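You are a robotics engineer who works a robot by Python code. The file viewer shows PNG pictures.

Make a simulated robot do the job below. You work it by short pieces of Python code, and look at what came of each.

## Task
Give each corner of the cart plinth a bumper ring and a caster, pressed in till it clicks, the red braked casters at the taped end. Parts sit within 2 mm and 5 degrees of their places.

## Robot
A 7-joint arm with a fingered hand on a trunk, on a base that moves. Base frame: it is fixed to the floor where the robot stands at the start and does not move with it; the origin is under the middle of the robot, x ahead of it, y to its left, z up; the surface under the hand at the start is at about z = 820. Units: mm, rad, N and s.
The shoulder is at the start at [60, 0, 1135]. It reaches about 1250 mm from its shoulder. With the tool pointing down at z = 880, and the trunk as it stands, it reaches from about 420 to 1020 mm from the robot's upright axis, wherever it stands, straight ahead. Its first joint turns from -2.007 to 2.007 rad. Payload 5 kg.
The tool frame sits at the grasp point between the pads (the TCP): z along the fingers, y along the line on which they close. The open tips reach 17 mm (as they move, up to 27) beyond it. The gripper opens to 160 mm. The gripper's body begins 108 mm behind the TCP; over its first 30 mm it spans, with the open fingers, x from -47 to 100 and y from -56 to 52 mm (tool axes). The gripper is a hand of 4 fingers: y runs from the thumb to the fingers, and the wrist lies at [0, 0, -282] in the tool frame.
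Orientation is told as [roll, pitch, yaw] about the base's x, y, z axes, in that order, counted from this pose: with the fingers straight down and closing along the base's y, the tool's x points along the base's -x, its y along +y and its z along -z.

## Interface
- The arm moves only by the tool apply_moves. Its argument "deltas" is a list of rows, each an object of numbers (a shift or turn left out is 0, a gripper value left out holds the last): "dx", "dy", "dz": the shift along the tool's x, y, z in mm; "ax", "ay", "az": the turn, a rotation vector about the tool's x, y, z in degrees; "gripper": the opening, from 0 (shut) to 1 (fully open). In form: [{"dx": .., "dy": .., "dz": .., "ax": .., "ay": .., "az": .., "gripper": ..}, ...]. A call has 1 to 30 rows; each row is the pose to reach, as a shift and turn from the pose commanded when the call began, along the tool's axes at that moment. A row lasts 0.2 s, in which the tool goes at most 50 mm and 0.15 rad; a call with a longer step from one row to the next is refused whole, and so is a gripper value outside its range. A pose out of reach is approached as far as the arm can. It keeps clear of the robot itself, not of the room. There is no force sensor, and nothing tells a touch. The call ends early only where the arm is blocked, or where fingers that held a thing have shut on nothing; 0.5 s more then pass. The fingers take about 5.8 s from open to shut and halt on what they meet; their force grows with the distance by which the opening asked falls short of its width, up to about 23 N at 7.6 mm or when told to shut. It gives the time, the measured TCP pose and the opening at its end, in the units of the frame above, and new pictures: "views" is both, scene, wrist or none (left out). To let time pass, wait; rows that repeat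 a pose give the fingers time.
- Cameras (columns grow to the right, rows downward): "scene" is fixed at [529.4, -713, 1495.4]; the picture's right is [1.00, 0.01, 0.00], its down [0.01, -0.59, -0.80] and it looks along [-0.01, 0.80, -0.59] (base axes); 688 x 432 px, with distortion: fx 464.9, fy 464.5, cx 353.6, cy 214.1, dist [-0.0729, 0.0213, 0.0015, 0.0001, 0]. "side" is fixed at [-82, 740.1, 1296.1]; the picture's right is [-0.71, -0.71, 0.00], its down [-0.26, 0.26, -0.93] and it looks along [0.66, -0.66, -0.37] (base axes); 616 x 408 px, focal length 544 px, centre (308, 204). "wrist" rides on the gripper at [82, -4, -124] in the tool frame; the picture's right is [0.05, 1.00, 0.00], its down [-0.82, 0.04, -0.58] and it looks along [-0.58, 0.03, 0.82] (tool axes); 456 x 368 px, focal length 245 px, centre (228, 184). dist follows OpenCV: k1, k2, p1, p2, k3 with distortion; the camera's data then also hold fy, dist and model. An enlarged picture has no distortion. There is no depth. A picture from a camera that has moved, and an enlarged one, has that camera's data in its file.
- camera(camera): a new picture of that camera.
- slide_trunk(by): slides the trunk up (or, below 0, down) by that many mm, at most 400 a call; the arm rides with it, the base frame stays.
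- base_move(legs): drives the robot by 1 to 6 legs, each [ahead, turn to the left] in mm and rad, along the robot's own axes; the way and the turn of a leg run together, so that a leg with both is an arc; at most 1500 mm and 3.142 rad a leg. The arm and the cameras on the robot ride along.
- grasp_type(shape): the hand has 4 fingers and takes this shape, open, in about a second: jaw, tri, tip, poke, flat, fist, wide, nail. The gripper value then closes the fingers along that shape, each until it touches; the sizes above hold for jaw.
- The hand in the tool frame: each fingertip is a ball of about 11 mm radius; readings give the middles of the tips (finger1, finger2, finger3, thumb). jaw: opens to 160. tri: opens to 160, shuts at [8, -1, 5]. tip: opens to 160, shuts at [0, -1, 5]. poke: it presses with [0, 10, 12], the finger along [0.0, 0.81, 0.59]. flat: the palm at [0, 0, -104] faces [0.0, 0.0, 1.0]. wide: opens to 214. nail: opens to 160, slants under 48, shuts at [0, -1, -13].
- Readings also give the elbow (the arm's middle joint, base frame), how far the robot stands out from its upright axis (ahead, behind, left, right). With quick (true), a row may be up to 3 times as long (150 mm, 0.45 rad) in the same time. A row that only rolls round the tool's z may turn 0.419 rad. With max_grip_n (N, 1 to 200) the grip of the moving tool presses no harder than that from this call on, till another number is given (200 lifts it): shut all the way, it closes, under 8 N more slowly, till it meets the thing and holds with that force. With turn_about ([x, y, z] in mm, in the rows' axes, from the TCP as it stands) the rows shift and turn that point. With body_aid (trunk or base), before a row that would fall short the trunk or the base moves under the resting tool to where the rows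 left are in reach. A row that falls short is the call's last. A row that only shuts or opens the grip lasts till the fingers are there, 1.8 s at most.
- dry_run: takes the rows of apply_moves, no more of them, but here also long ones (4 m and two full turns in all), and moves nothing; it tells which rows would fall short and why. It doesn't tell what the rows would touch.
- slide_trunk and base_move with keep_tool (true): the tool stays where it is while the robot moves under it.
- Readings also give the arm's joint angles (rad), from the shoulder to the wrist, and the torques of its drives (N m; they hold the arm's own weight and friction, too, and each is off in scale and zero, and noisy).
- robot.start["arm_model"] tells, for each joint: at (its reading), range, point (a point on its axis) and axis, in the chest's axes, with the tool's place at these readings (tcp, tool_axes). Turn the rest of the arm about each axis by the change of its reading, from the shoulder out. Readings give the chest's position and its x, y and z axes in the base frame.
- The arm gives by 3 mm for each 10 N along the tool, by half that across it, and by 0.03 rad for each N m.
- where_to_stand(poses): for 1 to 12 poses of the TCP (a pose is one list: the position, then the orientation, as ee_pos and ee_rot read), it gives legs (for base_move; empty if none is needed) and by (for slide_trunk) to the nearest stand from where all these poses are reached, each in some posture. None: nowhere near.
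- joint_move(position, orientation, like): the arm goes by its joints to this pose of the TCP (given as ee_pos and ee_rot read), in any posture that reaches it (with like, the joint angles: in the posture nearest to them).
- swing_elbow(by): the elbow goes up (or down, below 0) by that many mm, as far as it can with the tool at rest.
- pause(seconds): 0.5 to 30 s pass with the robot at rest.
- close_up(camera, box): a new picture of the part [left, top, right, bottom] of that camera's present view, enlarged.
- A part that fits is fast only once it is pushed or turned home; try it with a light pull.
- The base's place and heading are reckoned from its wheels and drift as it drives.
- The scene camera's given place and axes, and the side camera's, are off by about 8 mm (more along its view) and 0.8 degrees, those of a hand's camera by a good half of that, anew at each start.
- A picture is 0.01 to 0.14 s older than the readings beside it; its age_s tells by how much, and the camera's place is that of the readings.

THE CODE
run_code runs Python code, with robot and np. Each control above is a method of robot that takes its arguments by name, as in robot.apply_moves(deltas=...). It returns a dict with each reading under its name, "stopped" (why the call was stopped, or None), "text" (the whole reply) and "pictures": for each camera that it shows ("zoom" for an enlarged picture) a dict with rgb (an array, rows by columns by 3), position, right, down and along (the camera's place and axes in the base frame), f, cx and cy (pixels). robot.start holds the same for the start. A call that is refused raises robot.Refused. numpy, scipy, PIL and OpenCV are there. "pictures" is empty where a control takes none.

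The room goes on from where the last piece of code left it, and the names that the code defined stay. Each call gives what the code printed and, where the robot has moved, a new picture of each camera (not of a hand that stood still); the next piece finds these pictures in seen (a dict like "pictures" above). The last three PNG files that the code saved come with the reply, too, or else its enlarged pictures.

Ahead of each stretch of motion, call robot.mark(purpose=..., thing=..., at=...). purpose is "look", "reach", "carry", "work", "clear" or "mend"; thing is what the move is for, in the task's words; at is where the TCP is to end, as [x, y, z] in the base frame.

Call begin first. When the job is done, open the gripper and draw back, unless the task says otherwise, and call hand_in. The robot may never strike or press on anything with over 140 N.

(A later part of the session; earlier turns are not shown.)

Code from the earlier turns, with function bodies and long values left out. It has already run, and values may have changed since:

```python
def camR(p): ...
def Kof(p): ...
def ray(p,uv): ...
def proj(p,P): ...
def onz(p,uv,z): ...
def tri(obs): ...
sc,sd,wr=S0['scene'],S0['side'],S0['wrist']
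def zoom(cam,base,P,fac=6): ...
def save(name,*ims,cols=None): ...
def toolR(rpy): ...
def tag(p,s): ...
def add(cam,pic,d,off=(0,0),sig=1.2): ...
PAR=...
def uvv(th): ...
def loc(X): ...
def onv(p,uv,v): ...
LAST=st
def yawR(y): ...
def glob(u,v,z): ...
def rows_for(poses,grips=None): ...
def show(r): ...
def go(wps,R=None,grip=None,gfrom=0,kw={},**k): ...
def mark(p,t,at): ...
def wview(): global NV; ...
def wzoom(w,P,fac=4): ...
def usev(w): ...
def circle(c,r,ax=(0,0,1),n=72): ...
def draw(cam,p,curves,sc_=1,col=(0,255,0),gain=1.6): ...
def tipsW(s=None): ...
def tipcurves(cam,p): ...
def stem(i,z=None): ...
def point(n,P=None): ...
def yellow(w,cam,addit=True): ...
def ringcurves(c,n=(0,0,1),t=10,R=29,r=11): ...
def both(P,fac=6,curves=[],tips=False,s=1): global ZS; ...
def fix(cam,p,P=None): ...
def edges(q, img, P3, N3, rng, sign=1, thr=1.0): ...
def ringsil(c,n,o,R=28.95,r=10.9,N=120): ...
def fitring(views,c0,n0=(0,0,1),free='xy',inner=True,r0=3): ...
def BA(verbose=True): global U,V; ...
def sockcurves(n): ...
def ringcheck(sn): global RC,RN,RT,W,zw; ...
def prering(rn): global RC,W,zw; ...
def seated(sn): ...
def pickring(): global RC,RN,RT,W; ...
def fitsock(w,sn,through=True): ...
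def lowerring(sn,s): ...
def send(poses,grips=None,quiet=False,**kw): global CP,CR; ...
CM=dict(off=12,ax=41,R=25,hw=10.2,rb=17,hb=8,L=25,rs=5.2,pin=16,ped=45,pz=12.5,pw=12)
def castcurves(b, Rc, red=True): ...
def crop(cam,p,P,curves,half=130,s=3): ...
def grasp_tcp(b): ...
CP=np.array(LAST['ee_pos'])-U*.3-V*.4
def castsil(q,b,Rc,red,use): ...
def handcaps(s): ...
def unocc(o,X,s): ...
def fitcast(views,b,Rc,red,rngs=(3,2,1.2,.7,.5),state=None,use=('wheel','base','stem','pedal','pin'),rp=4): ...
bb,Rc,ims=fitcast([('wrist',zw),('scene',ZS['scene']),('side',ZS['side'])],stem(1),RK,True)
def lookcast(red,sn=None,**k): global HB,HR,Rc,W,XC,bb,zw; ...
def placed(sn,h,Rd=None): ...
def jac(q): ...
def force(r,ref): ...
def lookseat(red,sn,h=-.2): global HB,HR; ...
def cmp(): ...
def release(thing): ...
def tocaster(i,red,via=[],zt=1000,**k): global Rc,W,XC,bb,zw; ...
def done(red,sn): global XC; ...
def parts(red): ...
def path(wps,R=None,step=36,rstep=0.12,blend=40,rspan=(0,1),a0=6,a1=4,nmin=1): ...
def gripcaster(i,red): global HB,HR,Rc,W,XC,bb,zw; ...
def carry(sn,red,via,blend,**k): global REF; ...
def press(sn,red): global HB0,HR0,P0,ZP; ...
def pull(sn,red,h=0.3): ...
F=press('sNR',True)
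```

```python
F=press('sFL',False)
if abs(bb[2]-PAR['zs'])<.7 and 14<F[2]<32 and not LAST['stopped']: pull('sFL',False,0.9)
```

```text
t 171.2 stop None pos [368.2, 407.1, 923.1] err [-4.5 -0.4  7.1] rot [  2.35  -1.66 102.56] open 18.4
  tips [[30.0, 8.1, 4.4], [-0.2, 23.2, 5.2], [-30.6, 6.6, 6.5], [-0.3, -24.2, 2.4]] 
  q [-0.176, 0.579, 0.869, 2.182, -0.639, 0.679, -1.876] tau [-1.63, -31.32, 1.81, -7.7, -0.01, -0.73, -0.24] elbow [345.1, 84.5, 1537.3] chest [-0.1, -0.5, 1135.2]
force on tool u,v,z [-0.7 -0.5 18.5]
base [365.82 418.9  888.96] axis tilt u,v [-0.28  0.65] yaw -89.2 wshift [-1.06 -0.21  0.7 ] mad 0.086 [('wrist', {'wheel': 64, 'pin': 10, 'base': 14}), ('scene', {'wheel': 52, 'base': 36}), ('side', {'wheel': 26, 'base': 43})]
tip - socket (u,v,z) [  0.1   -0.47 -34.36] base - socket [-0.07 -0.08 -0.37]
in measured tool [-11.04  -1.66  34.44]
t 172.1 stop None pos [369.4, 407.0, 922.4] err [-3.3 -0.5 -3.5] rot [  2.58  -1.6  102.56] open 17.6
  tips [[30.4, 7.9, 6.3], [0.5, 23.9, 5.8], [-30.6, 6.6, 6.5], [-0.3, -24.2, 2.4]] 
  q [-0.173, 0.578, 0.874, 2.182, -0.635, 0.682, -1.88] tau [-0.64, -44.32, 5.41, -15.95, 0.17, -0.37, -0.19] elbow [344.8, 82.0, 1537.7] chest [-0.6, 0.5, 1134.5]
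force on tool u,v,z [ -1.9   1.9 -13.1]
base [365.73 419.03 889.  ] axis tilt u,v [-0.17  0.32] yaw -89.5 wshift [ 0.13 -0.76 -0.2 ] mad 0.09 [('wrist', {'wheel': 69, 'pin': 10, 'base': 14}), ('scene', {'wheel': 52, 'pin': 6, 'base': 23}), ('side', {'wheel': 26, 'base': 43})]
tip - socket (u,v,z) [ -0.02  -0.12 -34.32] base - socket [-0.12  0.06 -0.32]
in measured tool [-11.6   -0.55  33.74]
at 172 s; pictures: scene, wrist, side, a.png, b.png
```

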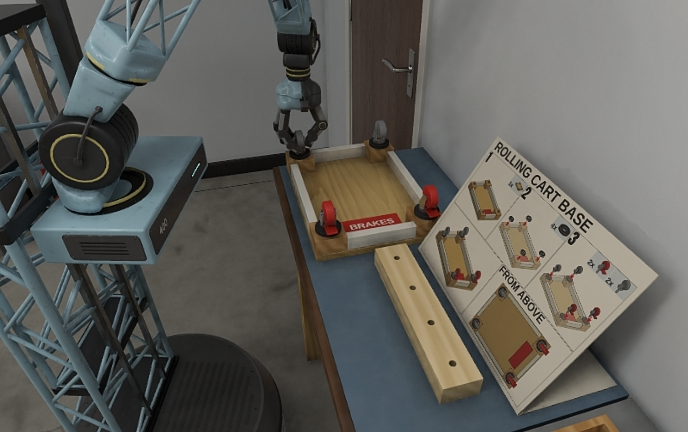

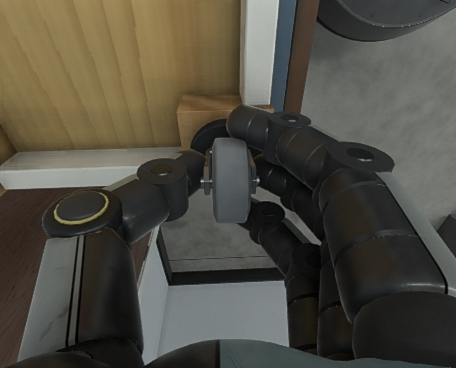

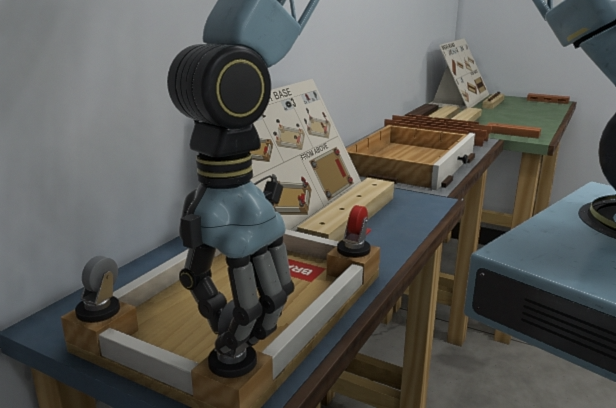

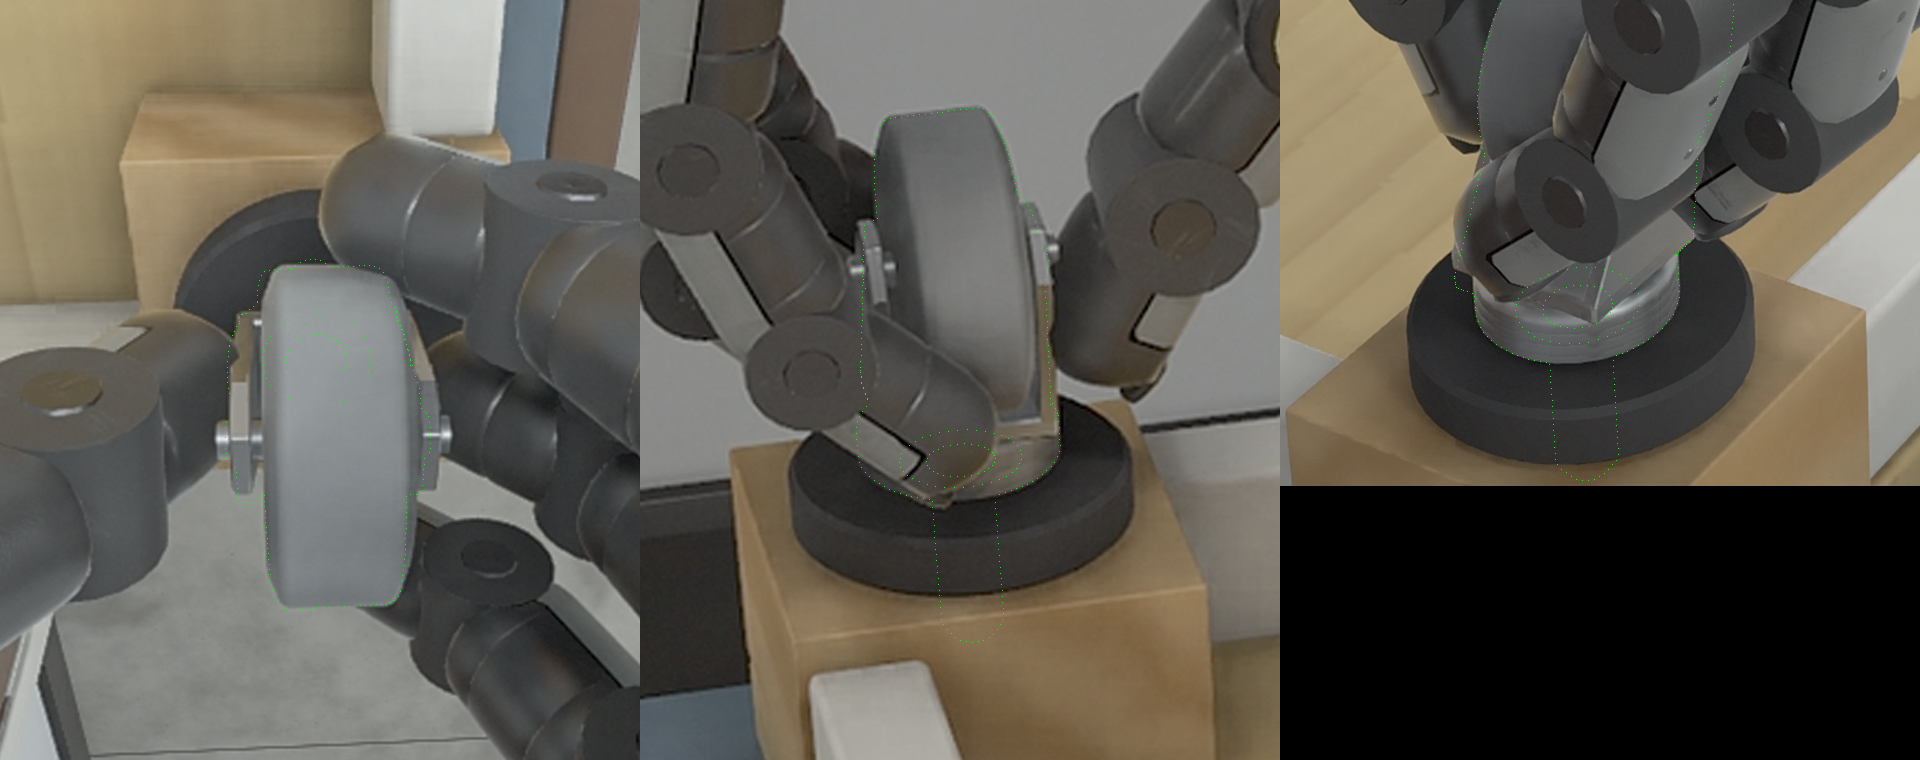

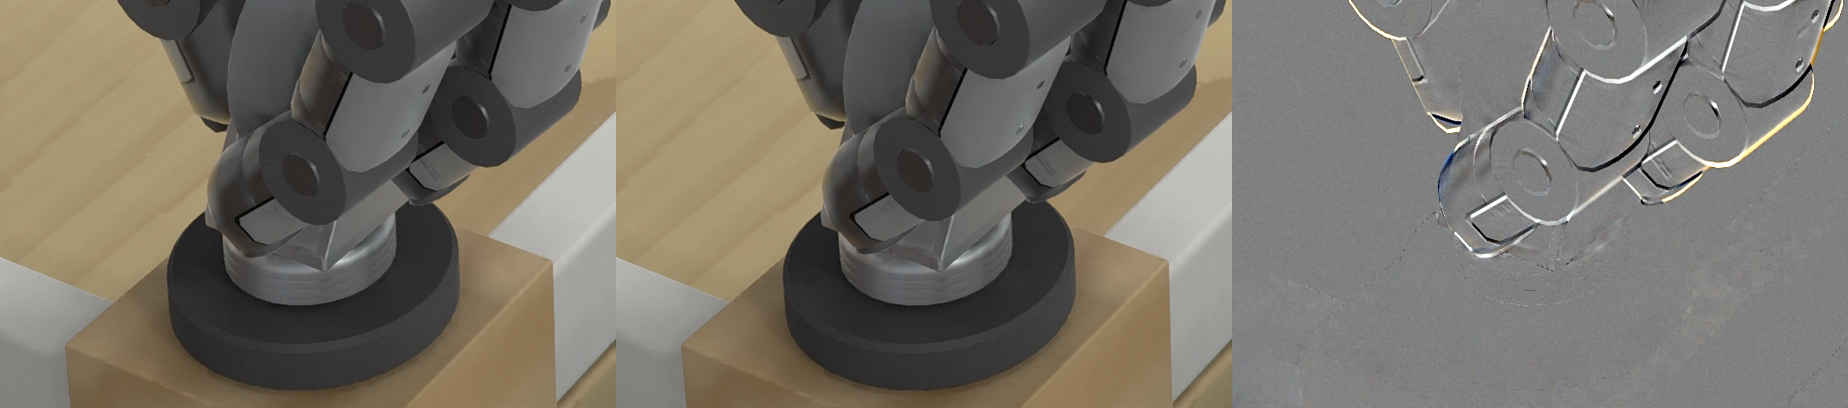

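```python
release('grey caster')
tgt=np.r_[CP[:2],1110]
mark('clear','cart plinth',tgt)
r=go([tgt],grip=160,a0=4,a1=5,step=30)
ims=[]
for sn,red in [('sNL',True),('sNR',True),('sFL',False),('sFR',False)]:
    ims.append(done(red,sn)[0]); seated(sn)
save('a.png',*ims,cols=2)
s1=robot.camera(camera='scene')['pictures']['scene'];s2=robot.camera(camera='side')['pictures']['side']
save('b.png',*[np.clip(128+2*(a['rgb'].astype(int)-b['rgb']),0,255).astype(np.uint8) for a,b in [(s1,sc),(s2,sd)]])
```

```text
t 174.0 stop None pos [369.4, 407.3, 922.3] err [-3.3 -0.2 -1.1] rot [  2.58  -1.6  102.56] open 53.4
  tips [[30.6, 36.4, 6.0], [-1.2, 37.6, 6.9], [-29.3, 36.4, 6.3], [0.8, -40.2, 4.9]] 
  q [-0.173, 0.578, 0.874, 2.18, -0.635, 0.682, -1.878] tau [-2.22, -38.83, 4.57, -10.86, 0.46, -0.27, -0.2] elbow [346.9, 82.0, 1539.7] chest [-0.6, 0.3, 1134.9]
t 177.0 stop None pos [370.5, 407.6, 1110.0] err [-2.2  0.1  0. ] rot [  2.58  -1.6  102.56] open 159.4
  tips [[30.1, 91.5, 6.4], [-0.3, 89.9, 6.5], [-29.9, 90.7, 6.5], [0.2, -93.1, 4.2]] 
  q [0.127, 0.326, 1.196, 2.04, -0.3, 1.011, -2.145] tau [-2.85, -24.35, 2.81, -17.96, 0.32, -0.13, -0.25] elbow [238.5, 18.9, 1604.4] chest [-0.6, 0.3, 1134.9]
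base [463.61  83.05 889.24] axis tilt u,v [-0.06 -0.29] yaw -88.8 wshift [0. 0. 0.] mad 0.07 [('scene', {'wheel': 62, 'pedal': 38, 'pin': 1, 'base': 33}), ('side', {'wheel': 78, 'pedal': 14, 'base': 39})]
sNL base - socket [-0.26  0.26 -0.09]
ring [464.89  82.54 887.84] tilt [-0.82  0.57] n 176 mad 0.091
ring top - socket top [ 0.95 -0.33 -1.48]
base [684.75 147.02 889.31] axis tilt u,v [-0.12  0.72] yaw -89.8 wshift [0. 0. 0.] mad 0.085 [('scene', {'wheel': 99, 'pedal': 50, 'base': 23}), ('side', {'wheel': 100, 'pedal': 32, 'base': 38})]
sNR base - socket [-0.04 -0.26 -0.01]
ring [685.63 147.52 887.79] tilt [-0.38 -0.47] n 164 mad 0.091
ring top - socket top [ 0.91  0.23 -1.53]
base [365.69 419.09 889.12] axis tilt u,v [-0.22  0.01] yaw -89.7 wshift [0. 0. 0.] mad 0.077 [('scene', {'wheel': 50, 'pin': 12, 'base': 48}), ('side', {'wheel': 61, 'base': 43})]
sFL base - socket [-0.15  0.14 -0.21]
ring [365.71 418.72 887.76] tilt [-0.02 -1.21] n 174 mad 0.094
ring top - socket top [-0.15 -0.28 -1.56]
base [586.63 483.43 889.23] axis tilt u,v [-0.33  0.44] yaw -88.3 wshift [0. 0. 0.] mad 0.098 [('scene', {'wheel': 96, 'base': 39}), ('side', {'wheel': 89, 'base': 42})]
sFR base - socket [-0.01  0.02 -0.09]
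ring [587.17 483.6  887.79] tilt [-0.19 -0.88] n 175 mad 0.096
ring top - socket top [ 0.52  0.19 -1.53]
at 177 s; pictures: scene, wrist, side, a.png, b.png
```

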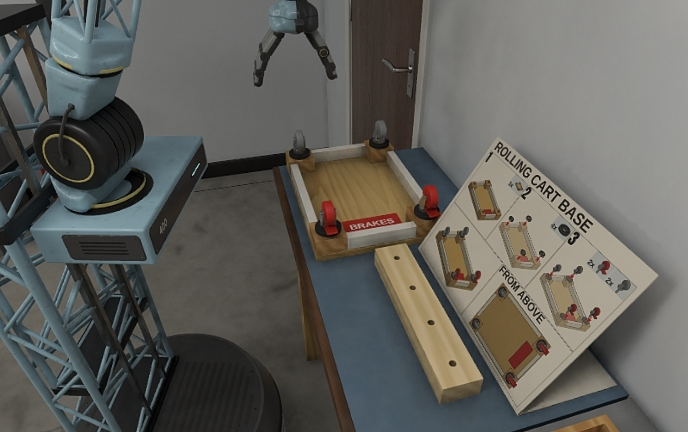

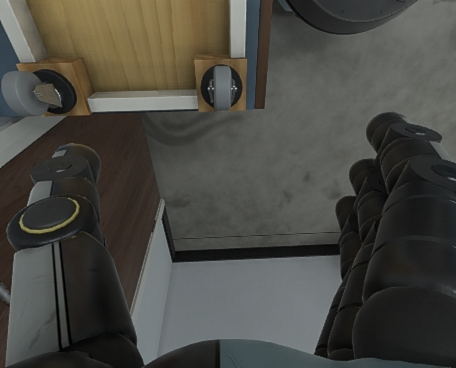

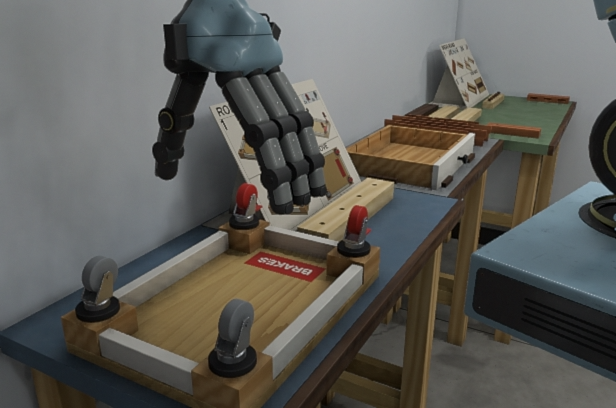

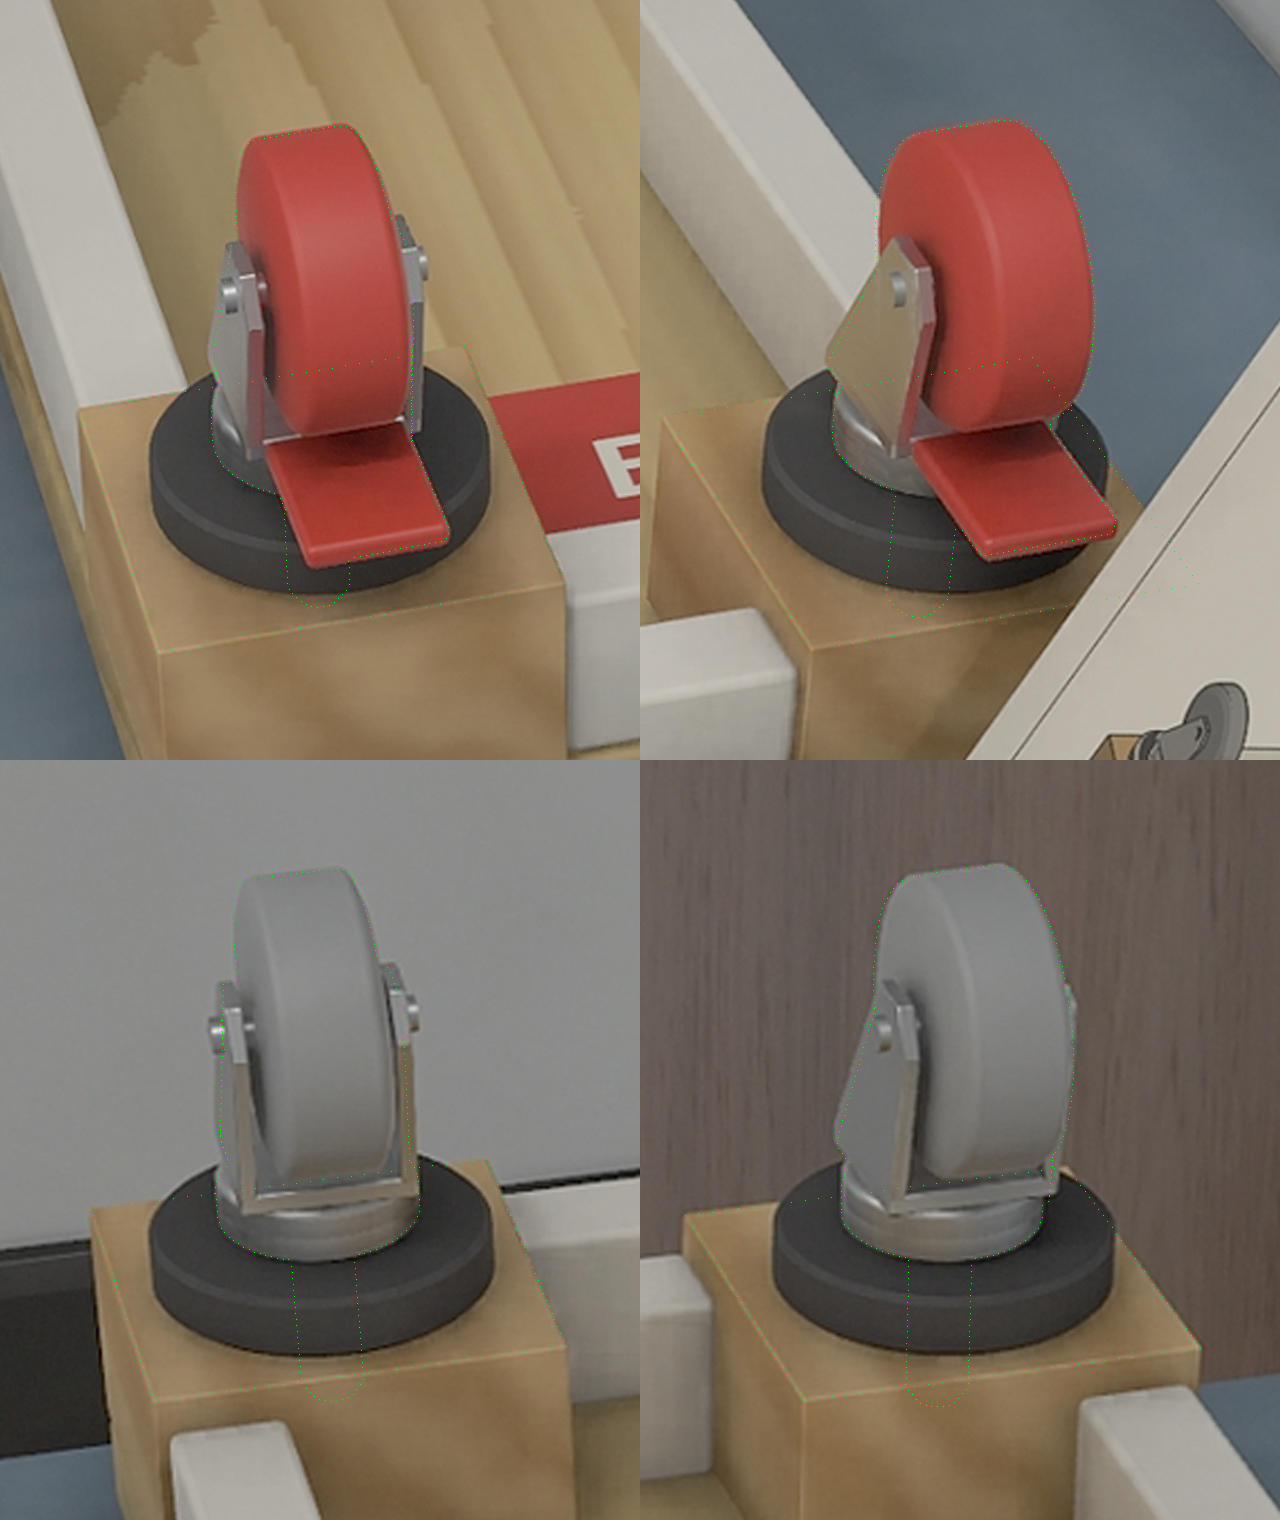

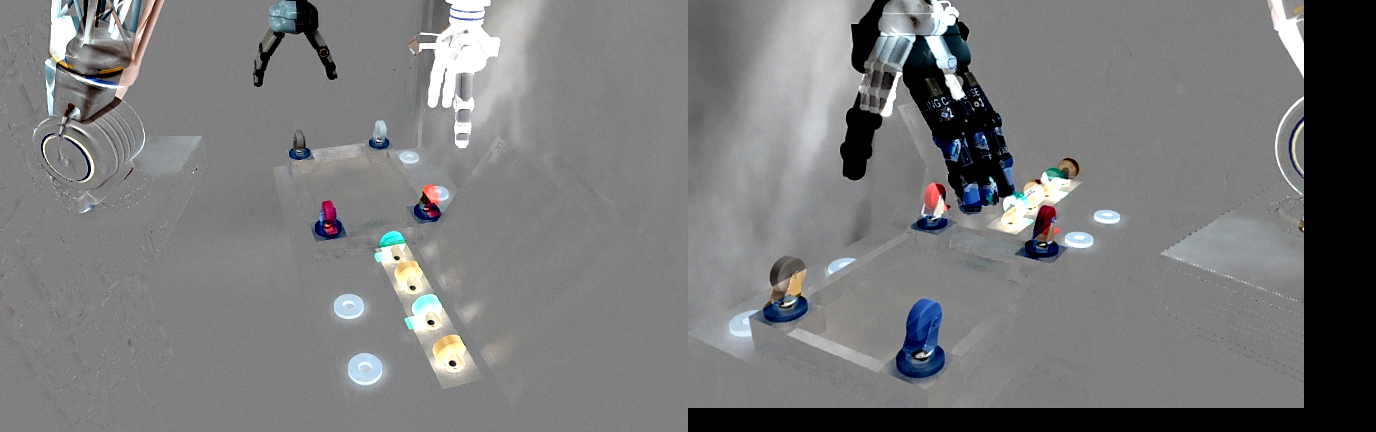

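Request:
hand_in()

```text
Handed in.
```

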